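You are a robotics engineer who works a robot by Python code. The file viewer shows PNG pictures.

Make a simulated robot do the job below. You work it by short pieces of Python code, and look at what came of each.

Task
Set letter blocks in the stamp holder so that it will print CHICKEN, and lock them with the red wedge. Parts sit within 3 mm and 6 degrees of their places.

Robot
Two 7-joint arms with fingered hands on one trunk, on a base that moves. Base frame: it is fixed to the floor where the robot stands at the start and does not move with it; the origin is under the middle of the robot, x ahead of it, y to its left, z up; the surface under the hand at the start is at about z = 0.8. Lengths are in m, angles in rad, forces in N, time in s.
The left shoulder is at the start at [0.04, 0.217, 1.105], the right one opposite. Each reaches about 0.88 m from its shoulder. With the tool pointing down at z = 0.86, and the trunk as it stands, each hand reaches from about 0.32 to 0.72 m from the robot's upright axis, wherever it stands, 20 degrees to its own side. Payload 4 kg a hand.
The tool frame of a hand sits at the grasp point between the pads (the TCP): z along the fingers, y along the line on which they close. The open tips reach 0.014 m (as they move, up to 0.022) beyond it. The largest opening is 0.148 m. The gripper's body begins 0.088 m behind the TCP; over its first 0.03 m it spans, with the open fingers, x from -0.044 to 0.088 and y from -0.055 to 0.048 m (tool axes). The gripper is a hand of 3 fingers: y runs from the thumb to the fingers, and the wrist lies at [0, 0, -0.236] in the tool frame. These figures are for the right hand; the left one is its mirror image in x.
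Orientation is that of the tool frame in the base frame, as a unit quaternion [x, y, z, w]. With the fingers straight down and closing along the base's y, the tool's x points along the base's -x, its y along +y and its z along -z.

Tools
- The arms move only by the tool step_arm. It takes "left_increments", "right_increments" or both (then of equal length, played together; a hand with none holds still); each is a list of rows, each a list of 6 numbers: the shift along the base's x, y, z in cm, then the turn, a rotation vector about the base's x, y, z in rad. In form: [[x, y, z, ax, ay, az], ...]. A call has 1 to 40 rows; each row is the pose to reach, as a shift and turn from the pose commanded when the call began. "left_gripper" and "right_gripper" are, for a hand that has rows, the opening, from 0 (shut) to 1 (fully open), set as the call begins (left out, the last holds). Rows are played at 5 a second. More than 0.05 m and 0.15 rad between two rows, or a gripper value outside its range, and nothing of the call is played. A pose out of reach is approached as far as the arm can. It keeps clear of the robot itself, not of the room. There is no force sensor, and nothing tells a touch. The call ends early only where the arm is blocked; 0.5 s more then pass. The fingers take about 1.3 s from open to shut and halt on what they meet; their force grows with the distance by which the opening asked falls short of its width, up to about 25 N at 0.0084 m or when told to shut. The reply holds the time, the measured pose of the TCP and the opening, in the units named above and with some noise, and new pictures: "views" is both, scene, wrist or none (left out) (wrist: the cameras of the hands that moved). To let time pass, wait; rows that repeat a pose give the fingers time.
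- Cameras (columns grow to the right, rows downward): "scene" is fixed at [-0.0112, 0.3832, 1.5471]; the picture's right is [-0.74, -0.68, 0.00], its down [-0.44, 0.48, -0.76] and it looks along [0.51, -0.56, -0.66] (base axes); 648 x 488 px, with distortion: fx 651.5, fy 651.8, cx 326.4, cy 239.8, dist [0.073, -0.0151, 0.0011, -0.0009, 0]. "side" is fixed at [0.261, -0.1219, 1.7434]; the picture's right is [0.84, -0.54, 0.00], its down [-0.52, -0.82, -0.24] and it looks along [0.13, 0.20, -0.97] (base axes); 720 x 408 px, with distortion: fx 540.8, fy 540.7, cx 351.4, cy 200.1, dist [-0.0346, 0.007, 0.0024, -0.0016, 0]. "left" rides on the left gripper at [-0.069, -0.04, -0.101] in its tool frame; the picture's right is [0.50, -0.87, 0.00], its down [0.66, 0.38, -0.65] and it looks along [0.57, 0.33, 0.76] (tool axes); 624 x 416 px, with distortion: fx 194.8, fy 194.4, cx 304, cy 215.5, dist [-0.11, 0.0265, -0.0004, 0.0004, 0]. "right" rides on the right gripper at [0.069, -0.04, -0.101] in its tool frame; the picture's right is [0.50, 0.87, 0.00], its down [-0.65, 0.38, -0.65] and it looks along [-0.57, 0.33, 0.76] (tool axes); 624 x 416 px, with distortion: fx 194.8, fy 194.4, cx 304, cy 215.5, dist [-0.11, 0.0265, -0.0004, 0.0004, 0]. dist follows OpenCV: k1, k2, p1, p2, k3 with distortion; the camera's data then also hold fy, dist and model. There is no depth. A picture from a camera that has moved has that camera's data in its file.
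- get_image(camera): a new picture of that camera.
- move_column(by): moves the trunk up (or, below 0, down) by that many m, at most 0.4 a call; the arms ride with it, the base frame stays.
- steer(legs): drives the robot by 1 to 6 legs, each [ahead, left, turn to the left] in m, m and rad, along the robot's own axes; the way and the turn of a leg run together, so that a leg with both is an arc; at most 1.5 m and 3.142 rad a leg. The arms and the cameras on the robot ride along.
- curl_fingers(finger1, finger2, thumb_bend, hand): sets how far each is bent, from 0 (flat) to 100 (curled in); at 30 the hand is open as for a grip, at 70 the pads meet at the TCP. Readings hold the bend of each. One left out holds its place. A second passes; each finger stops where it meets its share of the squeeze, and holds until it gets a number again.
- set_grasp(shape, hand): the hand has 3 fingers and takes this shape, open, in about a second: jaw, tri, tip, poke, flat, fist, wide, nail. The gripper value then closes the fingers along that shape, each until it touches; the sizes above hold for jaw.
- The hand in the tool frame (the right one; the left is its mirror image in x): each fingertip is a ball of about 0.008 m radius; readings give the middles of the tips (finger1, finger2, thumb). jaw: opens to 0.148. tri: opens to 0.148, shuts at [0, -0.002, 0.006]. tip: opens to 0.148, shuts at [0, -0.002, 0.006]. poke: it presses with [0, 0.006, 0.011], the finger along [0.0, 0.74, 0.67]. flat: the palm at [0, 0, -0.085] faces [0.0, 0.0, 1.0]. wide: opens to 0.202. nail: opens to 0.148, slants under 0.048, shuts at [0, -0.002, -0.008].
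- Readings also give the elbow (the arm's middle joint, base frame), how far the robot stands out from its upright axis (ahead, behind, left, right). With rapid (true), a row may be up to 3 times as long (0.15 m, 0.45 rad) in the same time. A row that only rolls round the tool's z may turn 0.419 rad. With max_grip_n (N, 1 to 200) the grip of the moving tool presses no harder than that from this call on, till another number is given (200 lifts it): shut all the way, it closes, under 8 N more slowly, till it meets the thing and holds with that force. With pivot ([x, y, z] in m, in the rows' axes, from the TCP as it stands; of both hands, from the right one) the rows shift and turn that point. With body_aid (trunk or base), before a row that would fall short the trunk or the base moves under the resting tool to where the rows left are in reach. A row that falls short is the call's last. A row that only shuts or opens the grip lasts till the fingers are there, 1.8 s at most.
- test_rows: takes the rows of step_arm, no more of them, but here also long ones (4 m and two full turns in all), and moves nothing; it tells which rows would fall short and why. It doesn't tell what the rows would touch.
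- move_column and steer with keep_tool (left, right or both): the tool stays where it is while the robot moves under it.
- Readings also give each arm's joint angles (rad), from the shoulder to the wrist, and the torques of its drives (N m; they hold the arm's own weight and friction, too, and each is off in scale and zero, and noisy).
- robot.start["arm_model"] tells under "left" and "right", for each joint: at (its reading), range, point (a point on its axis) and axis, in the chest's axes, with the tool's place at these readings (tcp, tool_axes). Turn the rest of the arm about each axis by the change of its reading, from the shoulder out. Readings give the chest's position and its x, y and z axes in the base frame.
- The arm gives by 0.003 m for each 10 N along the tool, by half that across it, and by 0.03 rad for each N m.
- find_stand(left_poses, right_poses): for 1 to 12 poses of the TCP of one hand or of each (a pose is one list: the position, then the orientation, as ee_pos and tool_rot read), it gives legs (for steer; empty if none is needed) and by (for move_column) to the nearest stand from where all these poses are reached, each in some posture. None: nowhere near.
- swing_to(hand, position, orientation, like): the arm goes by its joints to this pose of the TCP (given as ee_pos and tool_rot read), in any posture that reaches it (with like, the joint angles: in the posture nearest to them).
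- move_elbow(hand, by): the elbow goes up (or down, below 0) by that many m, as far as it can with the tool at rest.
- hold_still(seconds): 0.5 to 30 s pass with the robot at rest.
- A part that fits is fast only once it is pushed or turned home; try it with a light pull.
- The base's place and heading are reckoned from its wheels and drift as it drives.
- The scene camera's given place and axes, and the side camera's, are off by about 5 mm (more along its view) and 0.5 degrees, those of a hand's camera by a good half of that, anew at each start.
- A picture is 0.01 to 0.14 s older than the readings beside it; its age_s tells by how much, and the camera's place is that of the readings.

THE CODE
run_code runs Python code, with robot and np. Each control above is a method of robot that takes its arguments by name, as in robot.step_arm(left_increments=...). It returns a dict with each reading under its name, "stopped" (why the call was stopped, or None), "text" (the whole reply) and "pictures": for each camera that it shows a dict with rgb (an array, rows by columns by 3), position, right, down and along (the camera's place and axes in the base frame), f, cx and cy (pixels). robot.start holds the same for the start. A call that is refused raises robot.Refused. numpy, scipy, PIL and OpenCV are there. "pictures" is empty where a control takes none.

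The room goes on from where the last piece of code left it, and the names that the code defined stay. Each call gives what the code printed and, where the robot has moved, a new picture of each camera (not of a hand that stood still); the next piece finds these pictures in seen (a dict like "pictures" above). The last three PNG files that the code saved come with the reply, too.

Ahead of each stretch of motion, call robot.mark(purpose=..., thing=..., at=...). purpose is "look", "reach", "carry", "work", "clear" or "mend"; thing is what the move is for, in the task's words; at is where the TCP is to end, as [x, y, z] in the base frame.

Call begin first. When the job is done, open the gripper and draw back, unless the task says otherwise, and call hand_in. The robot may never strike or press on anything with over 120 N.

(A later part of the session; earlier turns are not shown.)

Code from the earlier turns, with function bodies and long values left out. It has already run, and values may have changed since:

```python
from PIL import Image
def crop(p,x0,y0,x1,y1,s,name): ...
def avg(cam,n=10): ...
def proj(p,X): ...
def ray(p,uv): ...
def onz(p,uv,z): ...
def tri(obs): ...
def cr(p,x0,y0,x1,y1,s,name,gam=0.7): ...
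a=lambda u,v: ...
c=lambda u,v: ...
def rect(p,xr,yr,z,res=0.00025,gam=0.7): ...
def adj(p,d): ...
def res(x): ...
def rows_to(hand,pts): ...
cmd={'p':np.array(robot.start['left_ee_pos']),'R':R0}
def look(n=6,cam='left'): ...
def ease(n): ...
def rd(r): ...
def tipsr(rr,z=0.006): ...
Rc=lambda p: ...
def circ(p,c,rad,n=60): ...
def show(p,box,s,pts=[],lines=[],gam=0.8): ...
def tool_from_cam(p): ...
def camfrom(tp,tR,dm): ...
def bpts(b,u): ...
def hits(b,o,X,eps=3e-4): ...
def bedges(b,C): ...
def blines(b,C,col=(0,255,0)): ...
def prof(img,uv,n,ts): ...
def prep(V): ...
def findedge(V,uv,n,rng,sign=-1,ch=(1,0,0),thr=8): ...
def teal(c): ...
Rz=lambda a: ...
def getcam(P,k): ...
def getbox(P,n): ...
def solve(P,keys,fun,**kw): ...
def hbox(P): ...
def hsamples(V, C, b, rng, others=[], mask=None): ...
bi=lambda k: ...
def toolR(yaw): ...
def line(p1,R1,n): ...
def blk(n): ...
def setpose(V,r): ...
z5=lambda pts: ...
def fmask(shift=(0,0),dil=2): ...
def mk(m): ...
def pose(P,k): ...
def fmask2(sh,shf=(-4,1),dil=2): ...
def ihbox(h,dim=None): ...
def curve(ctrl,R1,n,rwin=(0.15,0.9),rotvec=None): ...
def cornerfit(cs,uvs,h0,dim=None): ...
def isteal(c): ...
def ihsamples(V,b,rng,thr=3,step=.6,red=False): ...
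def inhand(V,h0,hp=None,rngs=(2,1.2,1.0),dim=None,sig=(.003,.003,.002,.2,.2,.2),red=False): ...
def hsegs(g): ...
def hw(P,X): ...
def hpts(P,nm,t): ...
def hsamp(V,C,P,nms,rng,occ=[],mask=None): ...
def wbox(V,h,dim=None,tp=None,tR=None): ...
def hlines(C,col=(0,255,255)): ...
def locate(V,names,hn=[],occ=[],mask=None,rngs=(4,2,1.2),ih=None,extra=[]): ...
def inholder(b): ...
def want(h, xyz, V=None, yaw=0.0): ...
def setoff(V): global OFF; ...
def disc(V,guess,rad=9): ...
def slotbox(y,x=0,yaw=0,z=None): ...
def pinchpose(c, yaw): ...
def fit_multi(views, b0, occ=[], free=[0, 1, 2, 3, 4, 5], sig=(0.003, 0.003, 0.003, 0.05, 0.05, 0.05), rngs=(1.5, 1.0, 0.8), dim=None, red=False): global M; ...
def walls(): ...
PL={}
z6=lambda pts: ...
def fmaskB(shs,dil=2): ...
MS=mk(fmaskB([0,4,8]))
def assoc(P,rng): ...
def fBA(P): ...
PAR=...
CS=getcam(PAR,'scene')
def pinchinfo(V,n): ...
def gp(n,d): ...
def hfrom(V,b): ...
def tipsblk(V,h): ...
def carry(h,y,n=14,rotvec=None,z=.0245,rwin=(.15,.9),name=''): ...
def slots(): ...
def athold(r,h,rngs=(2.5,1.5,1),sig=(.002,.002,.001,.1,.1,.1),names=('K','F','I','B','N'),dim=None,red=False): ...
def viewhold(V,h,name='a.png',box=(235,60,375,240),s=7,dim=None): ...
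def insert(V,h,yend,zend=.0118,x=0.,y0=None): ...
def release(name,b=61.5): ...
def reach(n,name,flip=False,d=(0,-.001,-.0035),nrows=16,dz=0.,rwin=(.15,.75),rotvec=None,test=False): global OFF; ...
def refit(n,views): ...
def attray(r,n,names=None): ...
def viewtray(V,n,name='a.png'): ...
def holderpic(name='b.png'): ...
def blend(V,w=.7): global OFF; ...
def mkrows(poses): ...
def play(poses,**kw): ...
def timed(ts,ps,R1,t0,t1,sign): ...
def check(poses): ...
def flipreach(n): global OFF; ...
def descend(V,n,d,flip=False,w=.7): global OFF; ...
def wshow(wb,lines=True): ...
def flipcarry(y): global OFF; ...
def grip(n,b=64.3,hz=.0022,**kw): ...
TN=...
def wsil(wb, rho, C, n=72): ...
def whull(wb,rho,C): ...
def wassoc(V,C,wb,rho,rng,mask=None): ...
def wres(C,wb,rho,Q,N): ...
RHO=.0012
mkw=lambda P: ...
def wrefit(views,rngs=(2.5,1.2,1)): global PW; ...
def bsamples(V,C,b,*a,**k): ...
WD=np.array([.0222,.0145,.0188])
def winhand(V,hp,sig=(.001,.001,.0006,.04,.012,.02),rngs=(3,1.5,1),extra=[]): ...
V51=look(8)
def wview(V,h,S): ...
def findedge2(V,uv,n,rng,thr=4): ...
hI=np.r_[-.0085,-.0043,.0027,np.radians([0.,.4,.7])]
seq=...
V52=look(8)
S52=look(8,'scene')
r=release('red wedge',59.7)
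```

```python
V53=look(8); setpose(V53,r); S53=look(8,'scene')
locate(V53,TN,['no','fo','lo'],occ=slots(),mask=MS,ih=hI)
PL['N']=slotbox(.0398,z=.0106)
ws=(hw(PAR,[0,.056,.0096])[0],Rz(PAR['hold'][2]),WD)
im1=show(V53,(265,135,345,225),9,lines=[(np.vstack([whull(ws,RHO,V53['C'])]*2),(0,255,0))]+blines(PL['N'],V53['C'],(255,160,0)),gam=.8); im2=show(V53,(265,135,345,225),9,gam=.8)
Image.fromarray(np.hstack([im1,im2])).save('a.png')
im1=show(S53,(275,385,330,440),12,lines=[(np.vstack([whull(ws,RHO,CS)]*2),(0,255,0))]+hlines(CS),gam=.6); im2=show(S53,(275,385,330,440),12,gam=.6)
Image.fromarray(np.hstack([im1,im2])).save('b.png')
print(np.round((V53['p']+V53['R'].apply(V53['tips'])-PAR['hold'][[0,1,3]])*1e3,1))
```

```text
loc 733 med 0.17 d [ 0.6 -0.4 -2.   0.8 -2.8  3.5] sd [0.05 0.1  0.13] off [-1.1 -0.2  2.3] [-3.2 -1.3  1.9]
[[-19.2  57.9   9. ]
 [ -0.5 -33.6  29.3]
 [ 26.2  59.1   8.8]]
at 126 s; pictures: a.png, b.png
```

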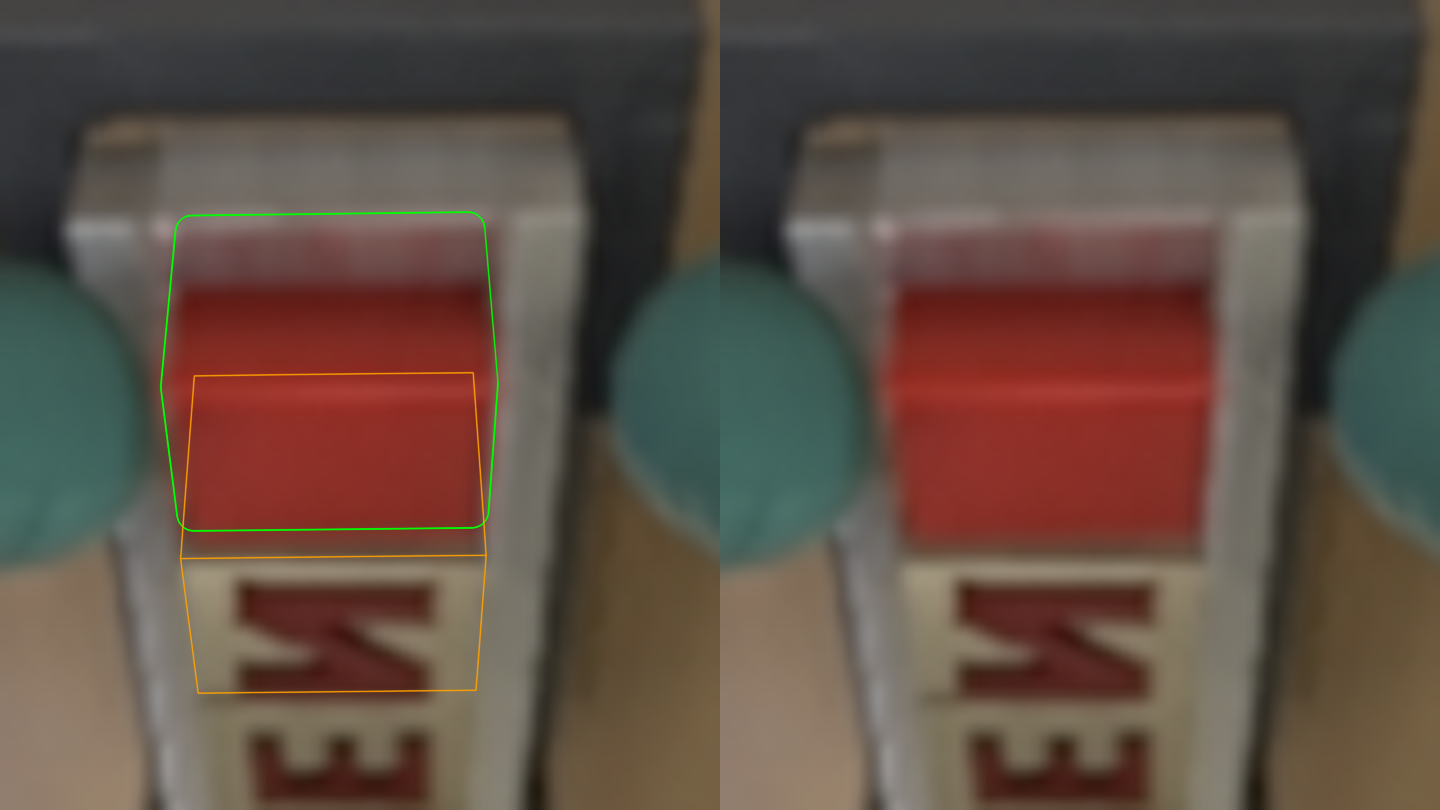

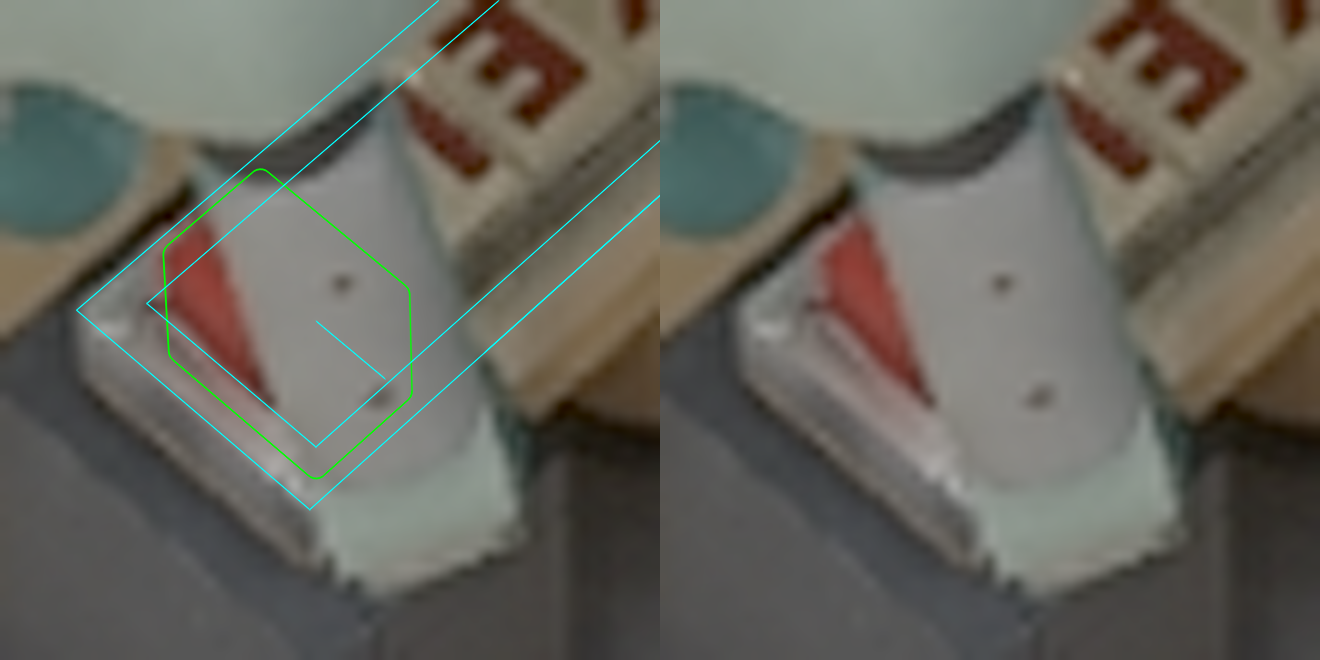

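```python
T=V53['p']+V53['R'].apply(V53['tips']); th=T[2]
goal=hw(PAR,[-.001,.0563,.0096+.008-.0045])[0]; d=goal-th; print(d)
p0=cmd['p'].copy(); R_=cmd['R']
way=[(-.001,0,.004),(-.003,0,.011),(-.010,d[1]*.4,.0155),(-.020,d[1]*.8,.016),(d[0]+.001,d[1],.014),(d[0],d[1],.0105),(d[0],d[1],.008),(d[0],d[1],.006),(d[0],d[1],d[2])]
robot.mark(purpose='work',thing='red wedge',at=[float(v) for v in V53['p']+d])
tq0=np.array(r['left_joint torques'])
r=play([(p0+np.array(w),R_) for w in way],max_grip_n=20); rd(r); print(tq0,r['left_joint torques'])
```

```text
[-0.0271 -0.0028  0.0043]
{'ee_pos': [0.3084, 0.0528, 0.9006], 'tool_rot': [0.857, -0.504, 0.06, 0.086], 'grip_width': 0.0331, 'bend': [59.0, 30.0, 60.0], 'fingertips': [[-0.0256, 0.0145, 0.0056], [0.0701, 0.0409, 0.0061], [-0.0004, -0.0268, 0.0055]]} 128.9
[14.49  1.46  4.75 -1.21  0.31  0.33  0.11] [11.12, 1.89, 1.65, -0.68, 0.52, 0.8, 0.2]
at 129 s; pictures: scene, left, side
```

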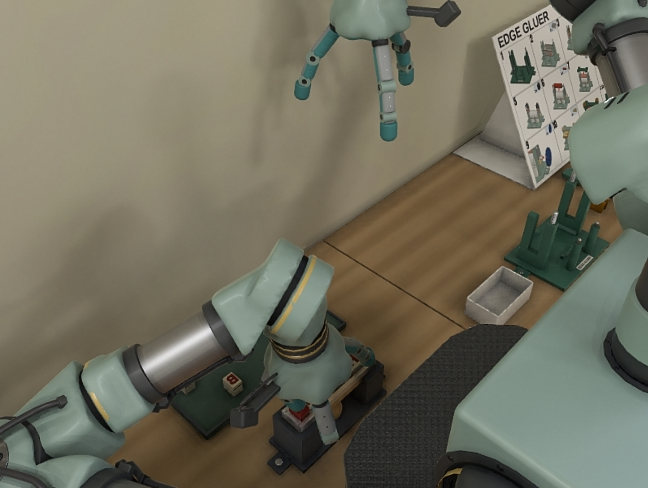

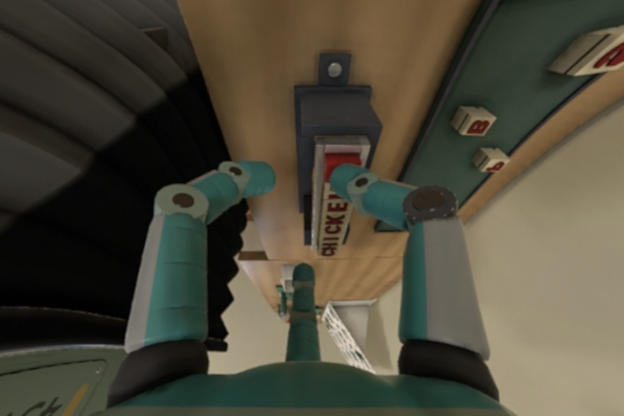

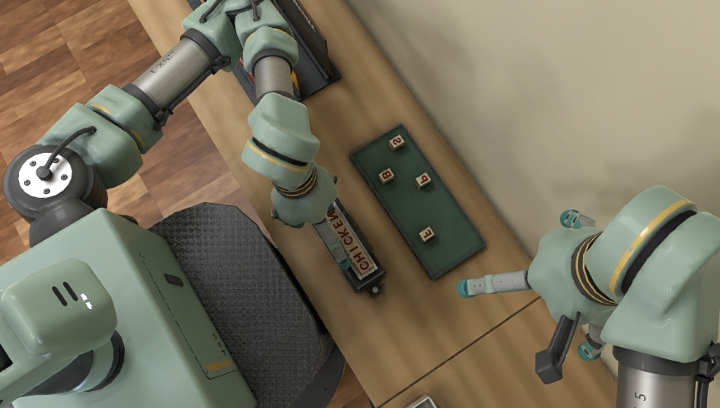

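```python
V54=look(8); setpose(V54,r); S54=look(8,'scene')
locate(V54,TN,['no','lo'],occ=slots()+[ws],mask=MS)
print(np.round((V54['p']+V54['R'].apply(V54['tips'])-PAR['hold'][[0,1,3]])*1e3,1))
im1=show(V54,(300,125,390,225),8,lines=[(np.vstack([whull(ws,RHO,V54['C'])]*2),(0,255,0))]+hlines(V54['C']),gam=.8); im2=show(V54,(300,125,390,225),8,gam=.8)
Image.fromarray(np.hstack([im1,im2])).save('a.png')
im1=show(S54,(275,385,330,440),12,lines=[(np.vstack([whull(ws,RHO,CS)]*2),(0,255,0))]+hlines(CS),gam=.6); im2=show(S54,(275,385,330,440),12,gam=.6)
Image.fromarray(np.hstack([im1,im2])).save('b.png')
```

```text
loc 564 med 0.18 d [ 0.3  0.1 -1.3 -1.2 -0.8 -0.3] sd [0.06 0.16 0.24] off [0.  0.1 7.8] [  2.9 -12.9   2.4]
[[-49.8  58.2  18.5]
 [-26.5 -36.2  38.5]
 [ -1.4  56.4  19.8]]
at 129 s; pictures: a.png, b.png
```

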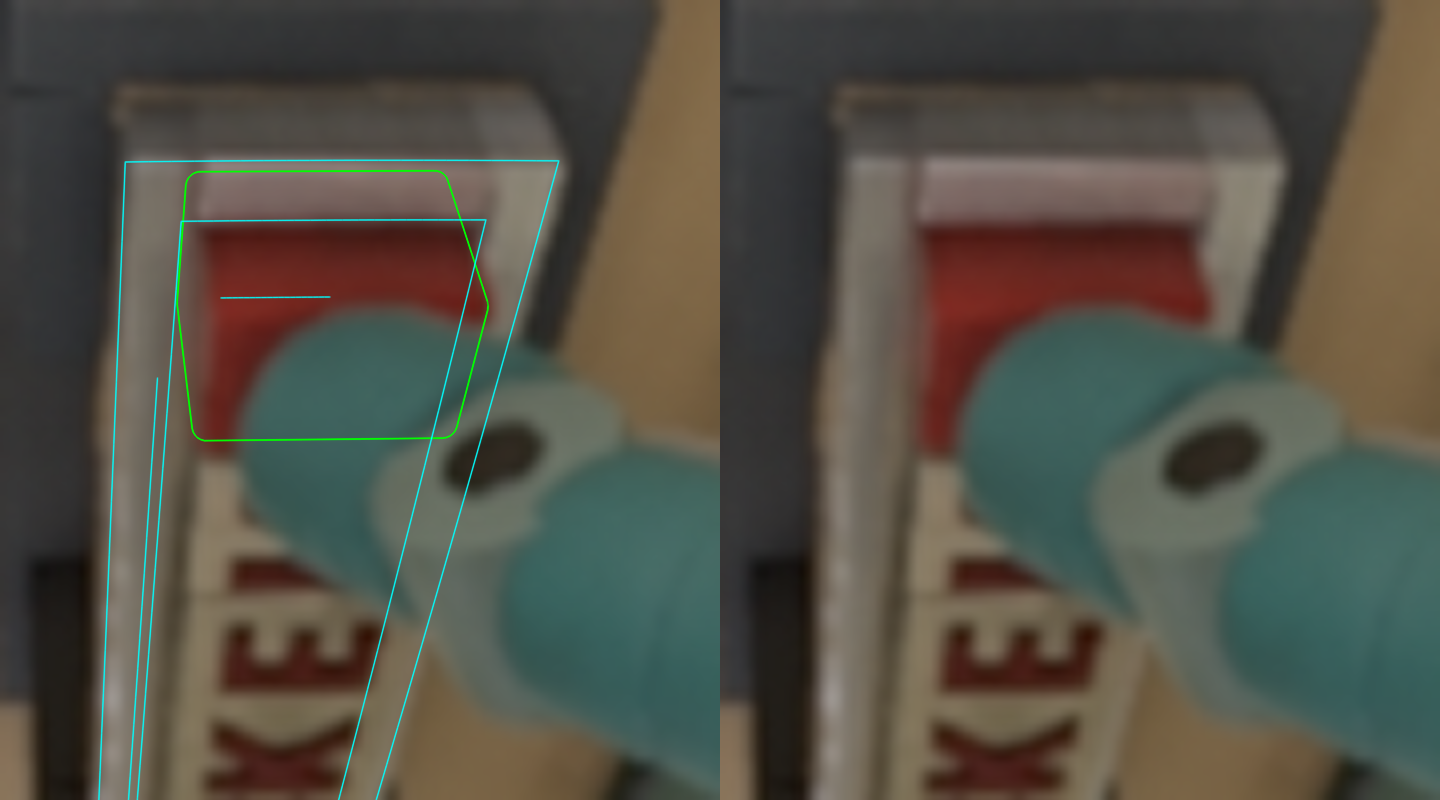

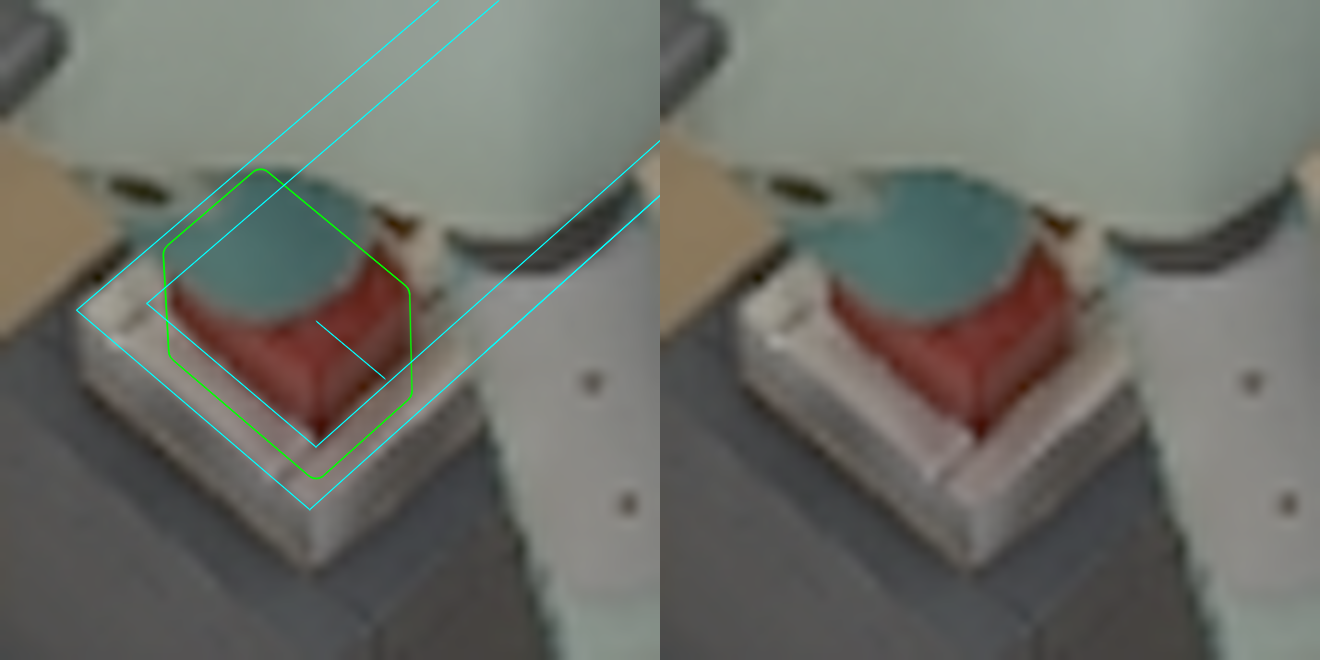

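```python
p0=cmd['p'].copy()
robot.mark(purpose='clear',thing='red wedge',at=[float(v) for v in p0+[.025,.01,.05]])
r=play(curve([p0+[0,0,.03],p0+[.025,.01,.05]],cmd['R'],6)); rd(r)
```

```text
{'ee_pos': [0.3316, 0.0631, 0.945], 'tool_rot': [0.857, -0.504, 0.055, 0.091], 'grip_width': 0.0343, 'bend': [59.0, 30.0, 59.0], 'fingertips': [[-0.0256, 0.0145, 0.0056], [0.0701, 0.0409, 0.0061], [0.0, -0.0288, 0.0052]]} 130.5
at 130 s; pictures: scene, left, side
```

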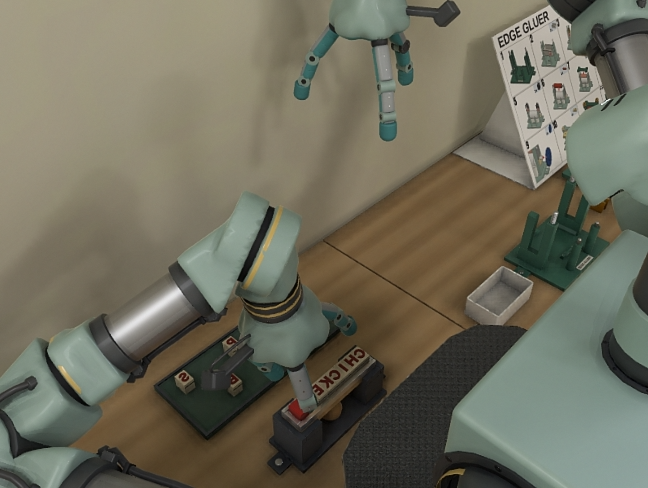

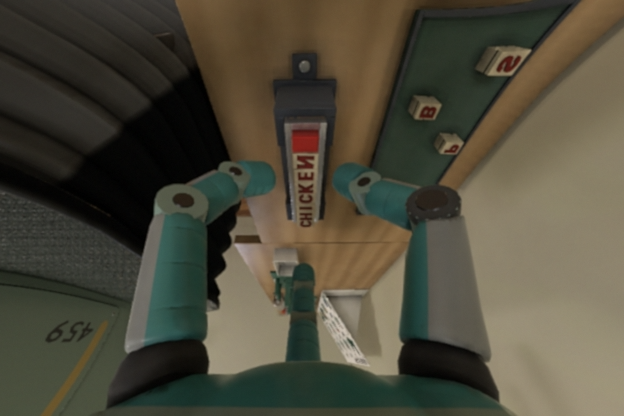

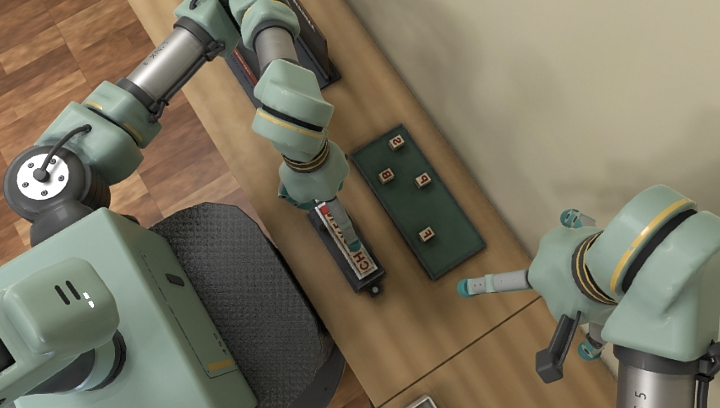

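```python
V55=look(8); setpose(V55,r); S55=look(8,'scene'); D55=look(8,'side')
MODE='rgb'
locate(V55,TN,['no','fo','lo'],occ=slots()+[ws],mask=MS)
im1=show(V55,(270,125,340,215),9,lines=[(np.vstack([whull(ws,RHO,V55['C'])]*2),(0,255,0))]+blines(PL['N'],V55['C'],(255,160,0))+hlines(V55['C']),gam=.8); im2=show(V55,(270,125,340,215),9,gam=.8)
Image.fromarray(np.hstack([im1,im2])).save('a.png')
im1=show(S55,(275,385,330,440),12,lines=[(np.vstack([whull(ws,RHO,CS)]*2),(0,255,0))]+hlines(CS),gam=.6); im2=show(S55,(275,385,330,440),12,gam=.6)
Image.fromarray(np.hstack([im1,im2])).save('b.png')
```

```text
loc 595 med 0.12 d [ 0.4 -1.7 -0.5  1.4 -2.8  2.9] sd [0.1  0.15 0.21] off [-1.7 -1.4  2.9] [ 1.9 -1.3  4.1]
at 130 s; pictures: a.png, b.png
```

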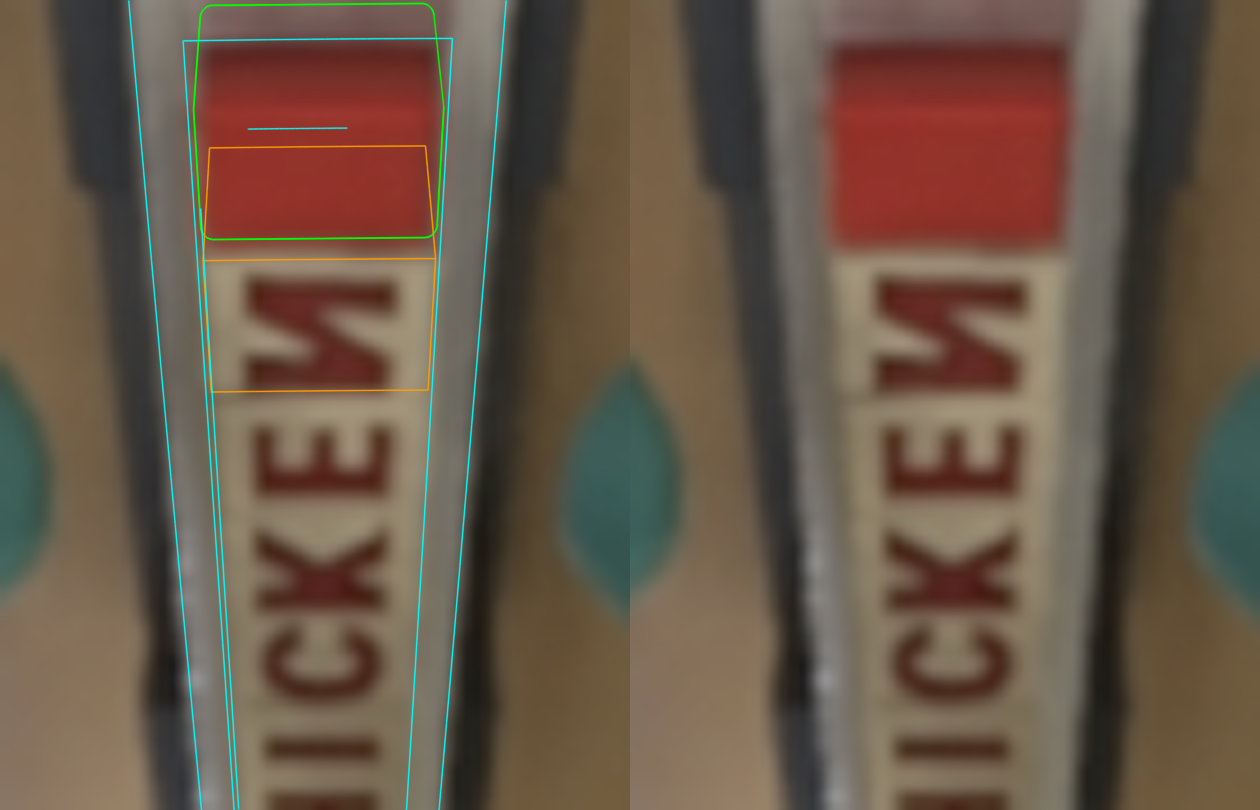

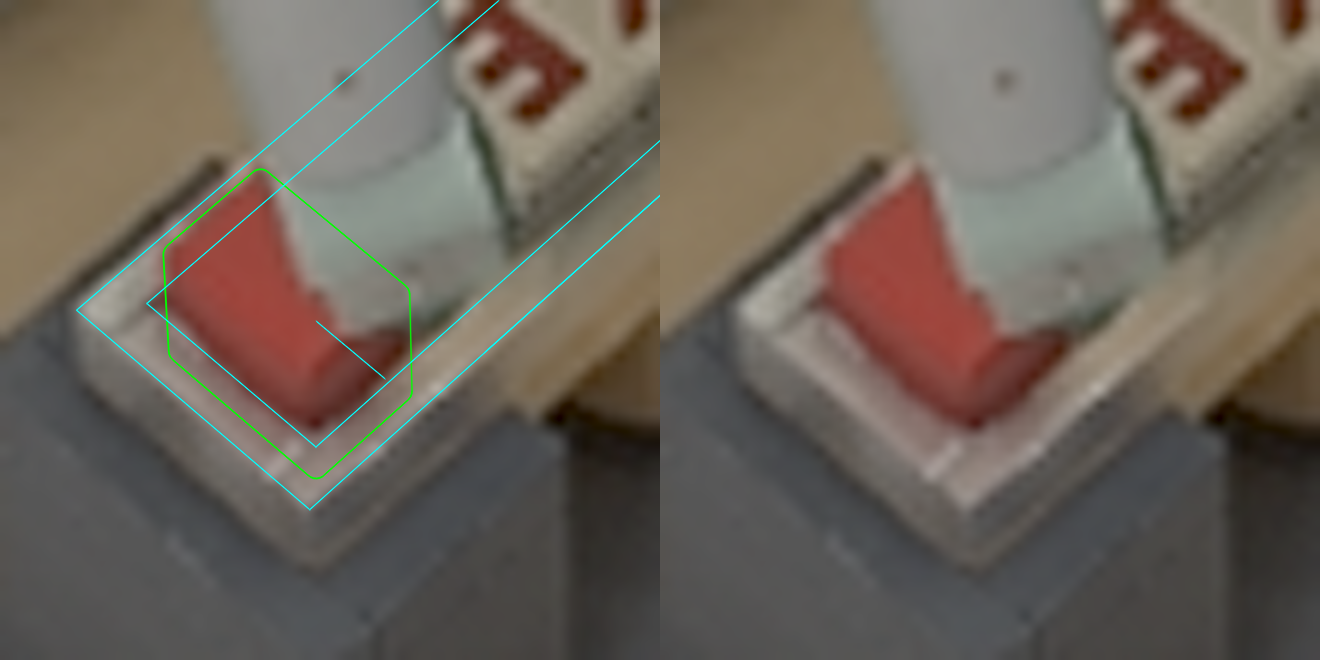

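```python
p0=cmd['p'].copy(); pe=np.array([.42,.20,1.09])
robot.mark(purpose='clear',thing='stamp holder',at=[float(v) for v in pe])
r=play(curve([p0+[.01,.02,.08],pe],toolR(np.radians(30)),11),left_gripper=1.0); rd(r)
S60,D60=holderpic('b.png')
cr(S60,260,335,400,485,7,'a.png'); cr(D60,290,110,500,310,5,'c.png',.9)
```

```text
{'ee_pos': [0.4174, 0.1987, 1.0919], 'tool_rot': [0.867, -0.499, 0.0, -0.001], 'grip_width': 0.1463, 'bend': [30.0, 30.0, 31.0], 'fingertips': [[-0.0706, 0.0408, 0.0058], [0.0701, 0.0409, 0.0061], [-0.0006, -0.0819, 0.0045]]} 133.7
at 134 s; pictures: scene, left, side, b.png, a.png, c.png
```

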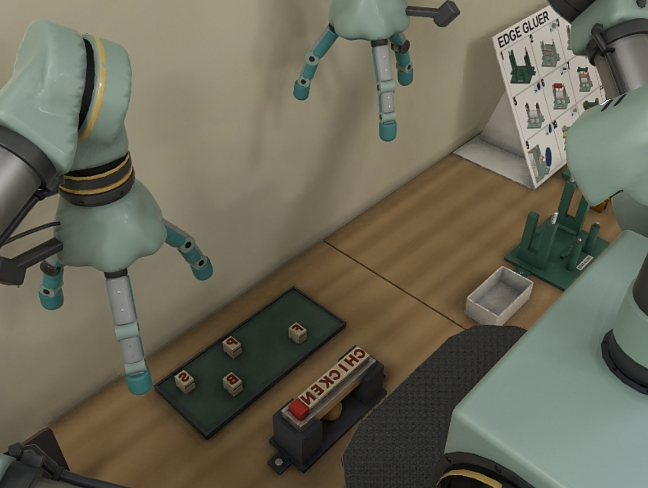

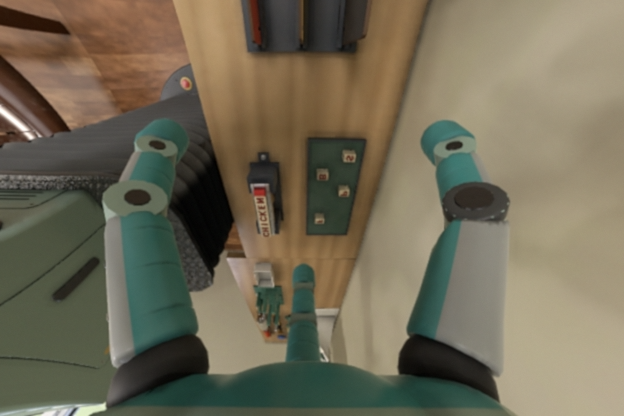

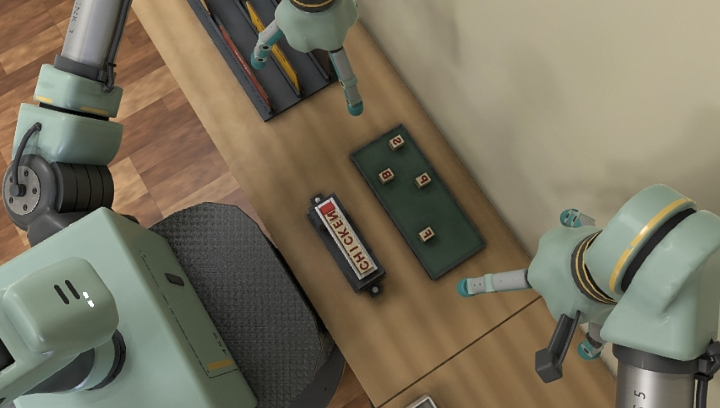

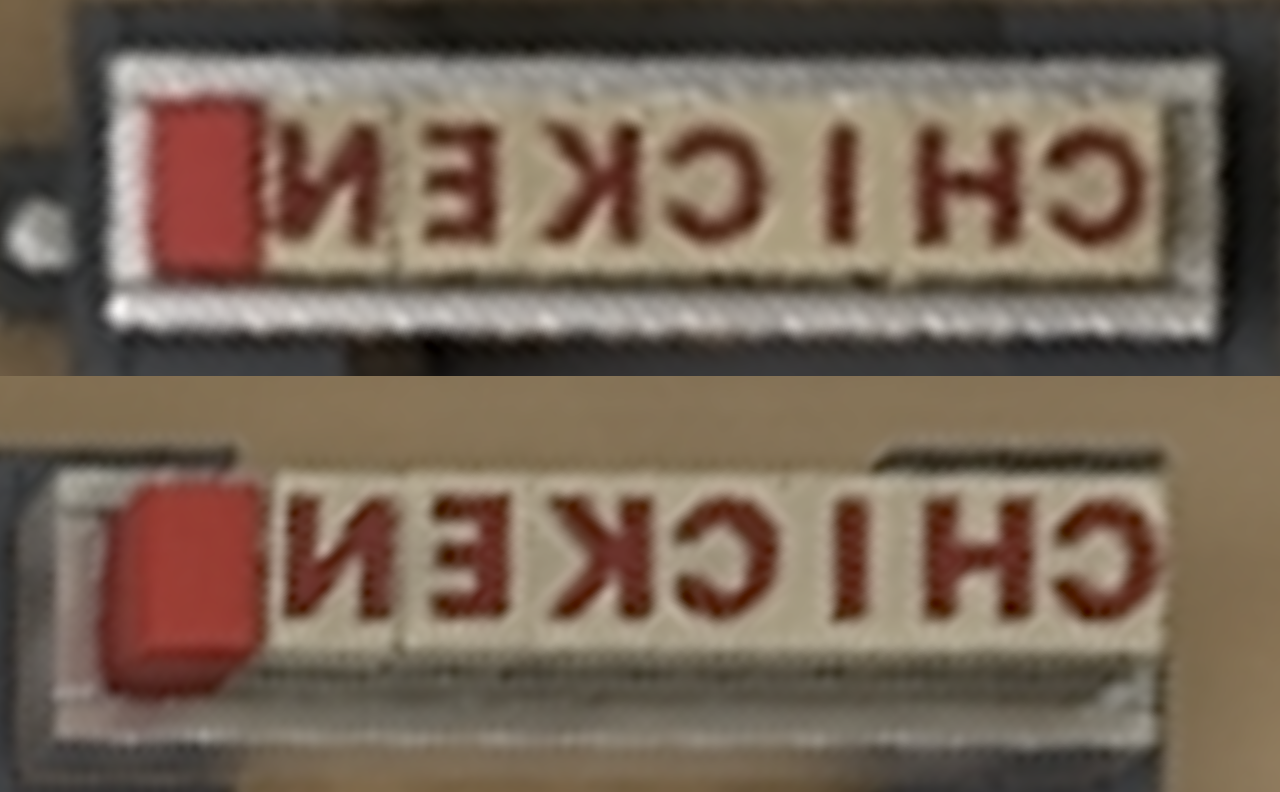

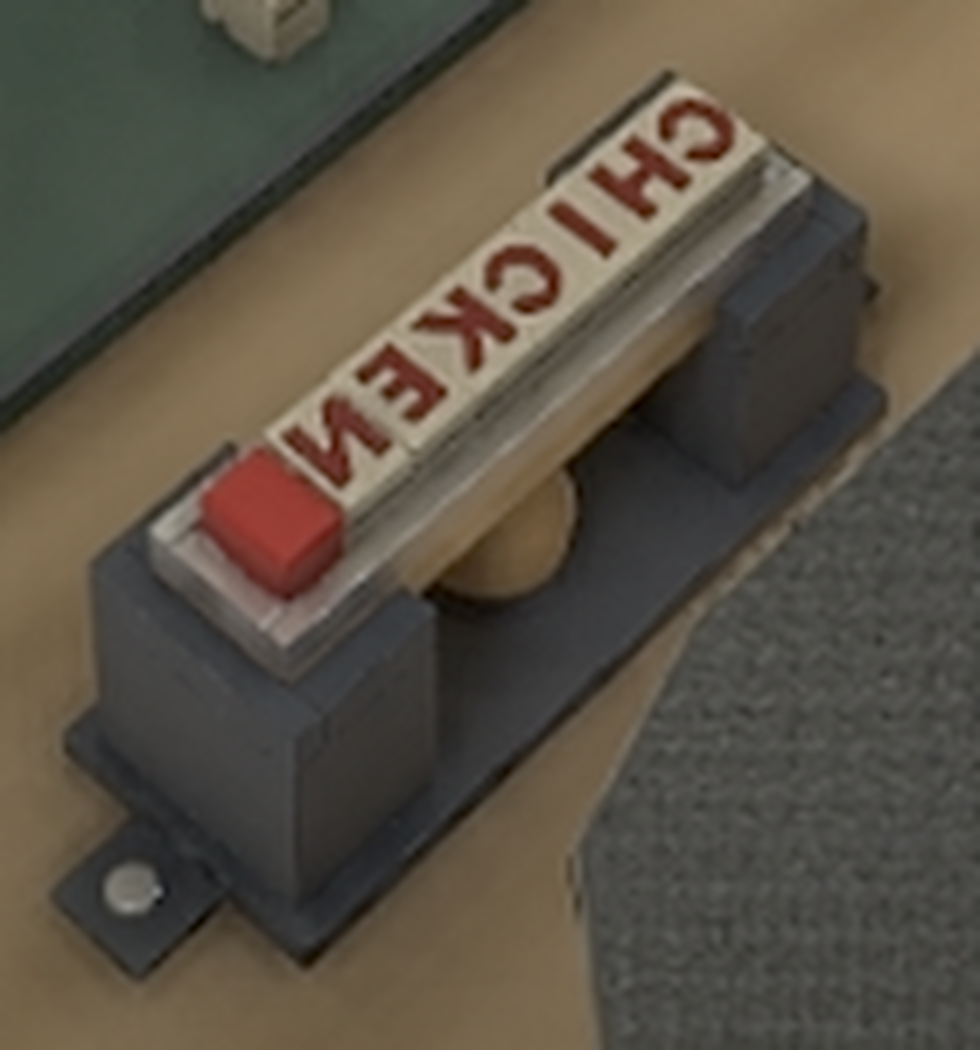

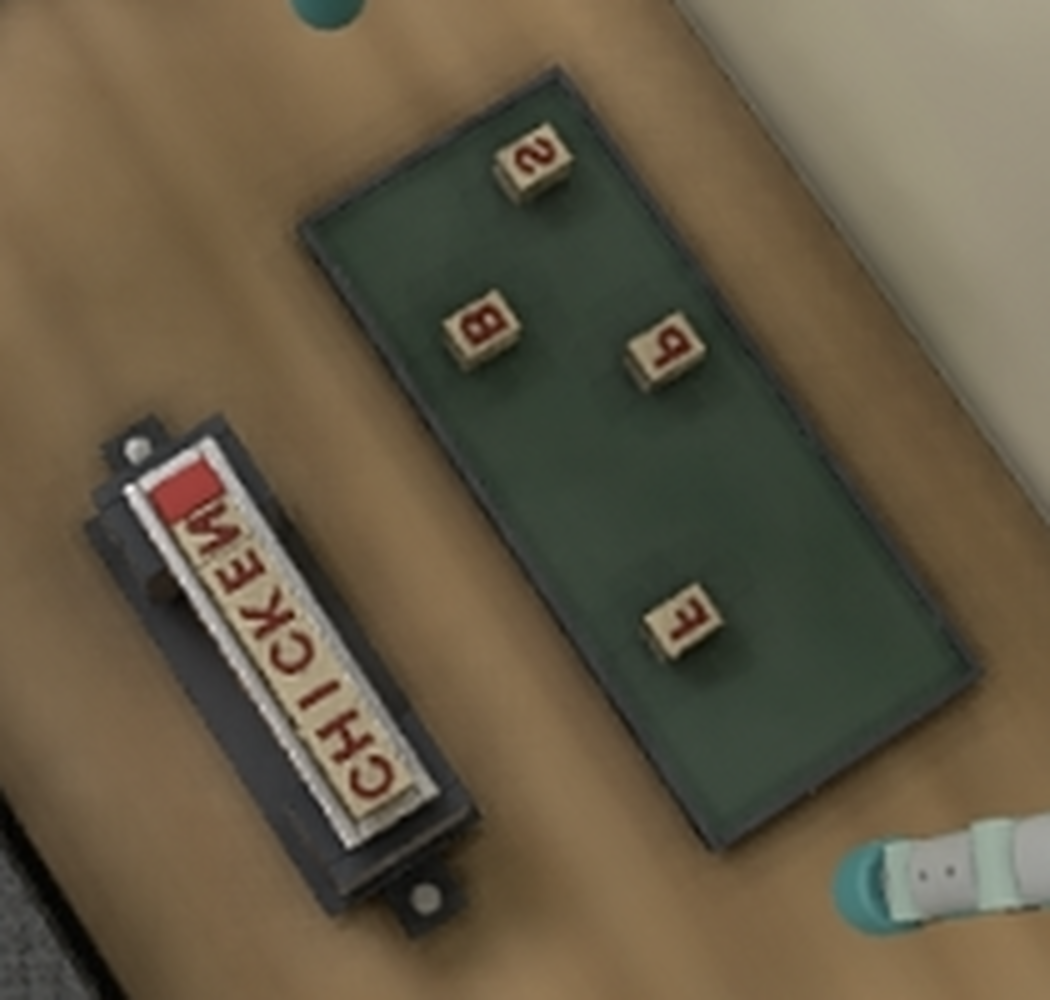

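Request:
hand_in()

```text
Handed in.
```

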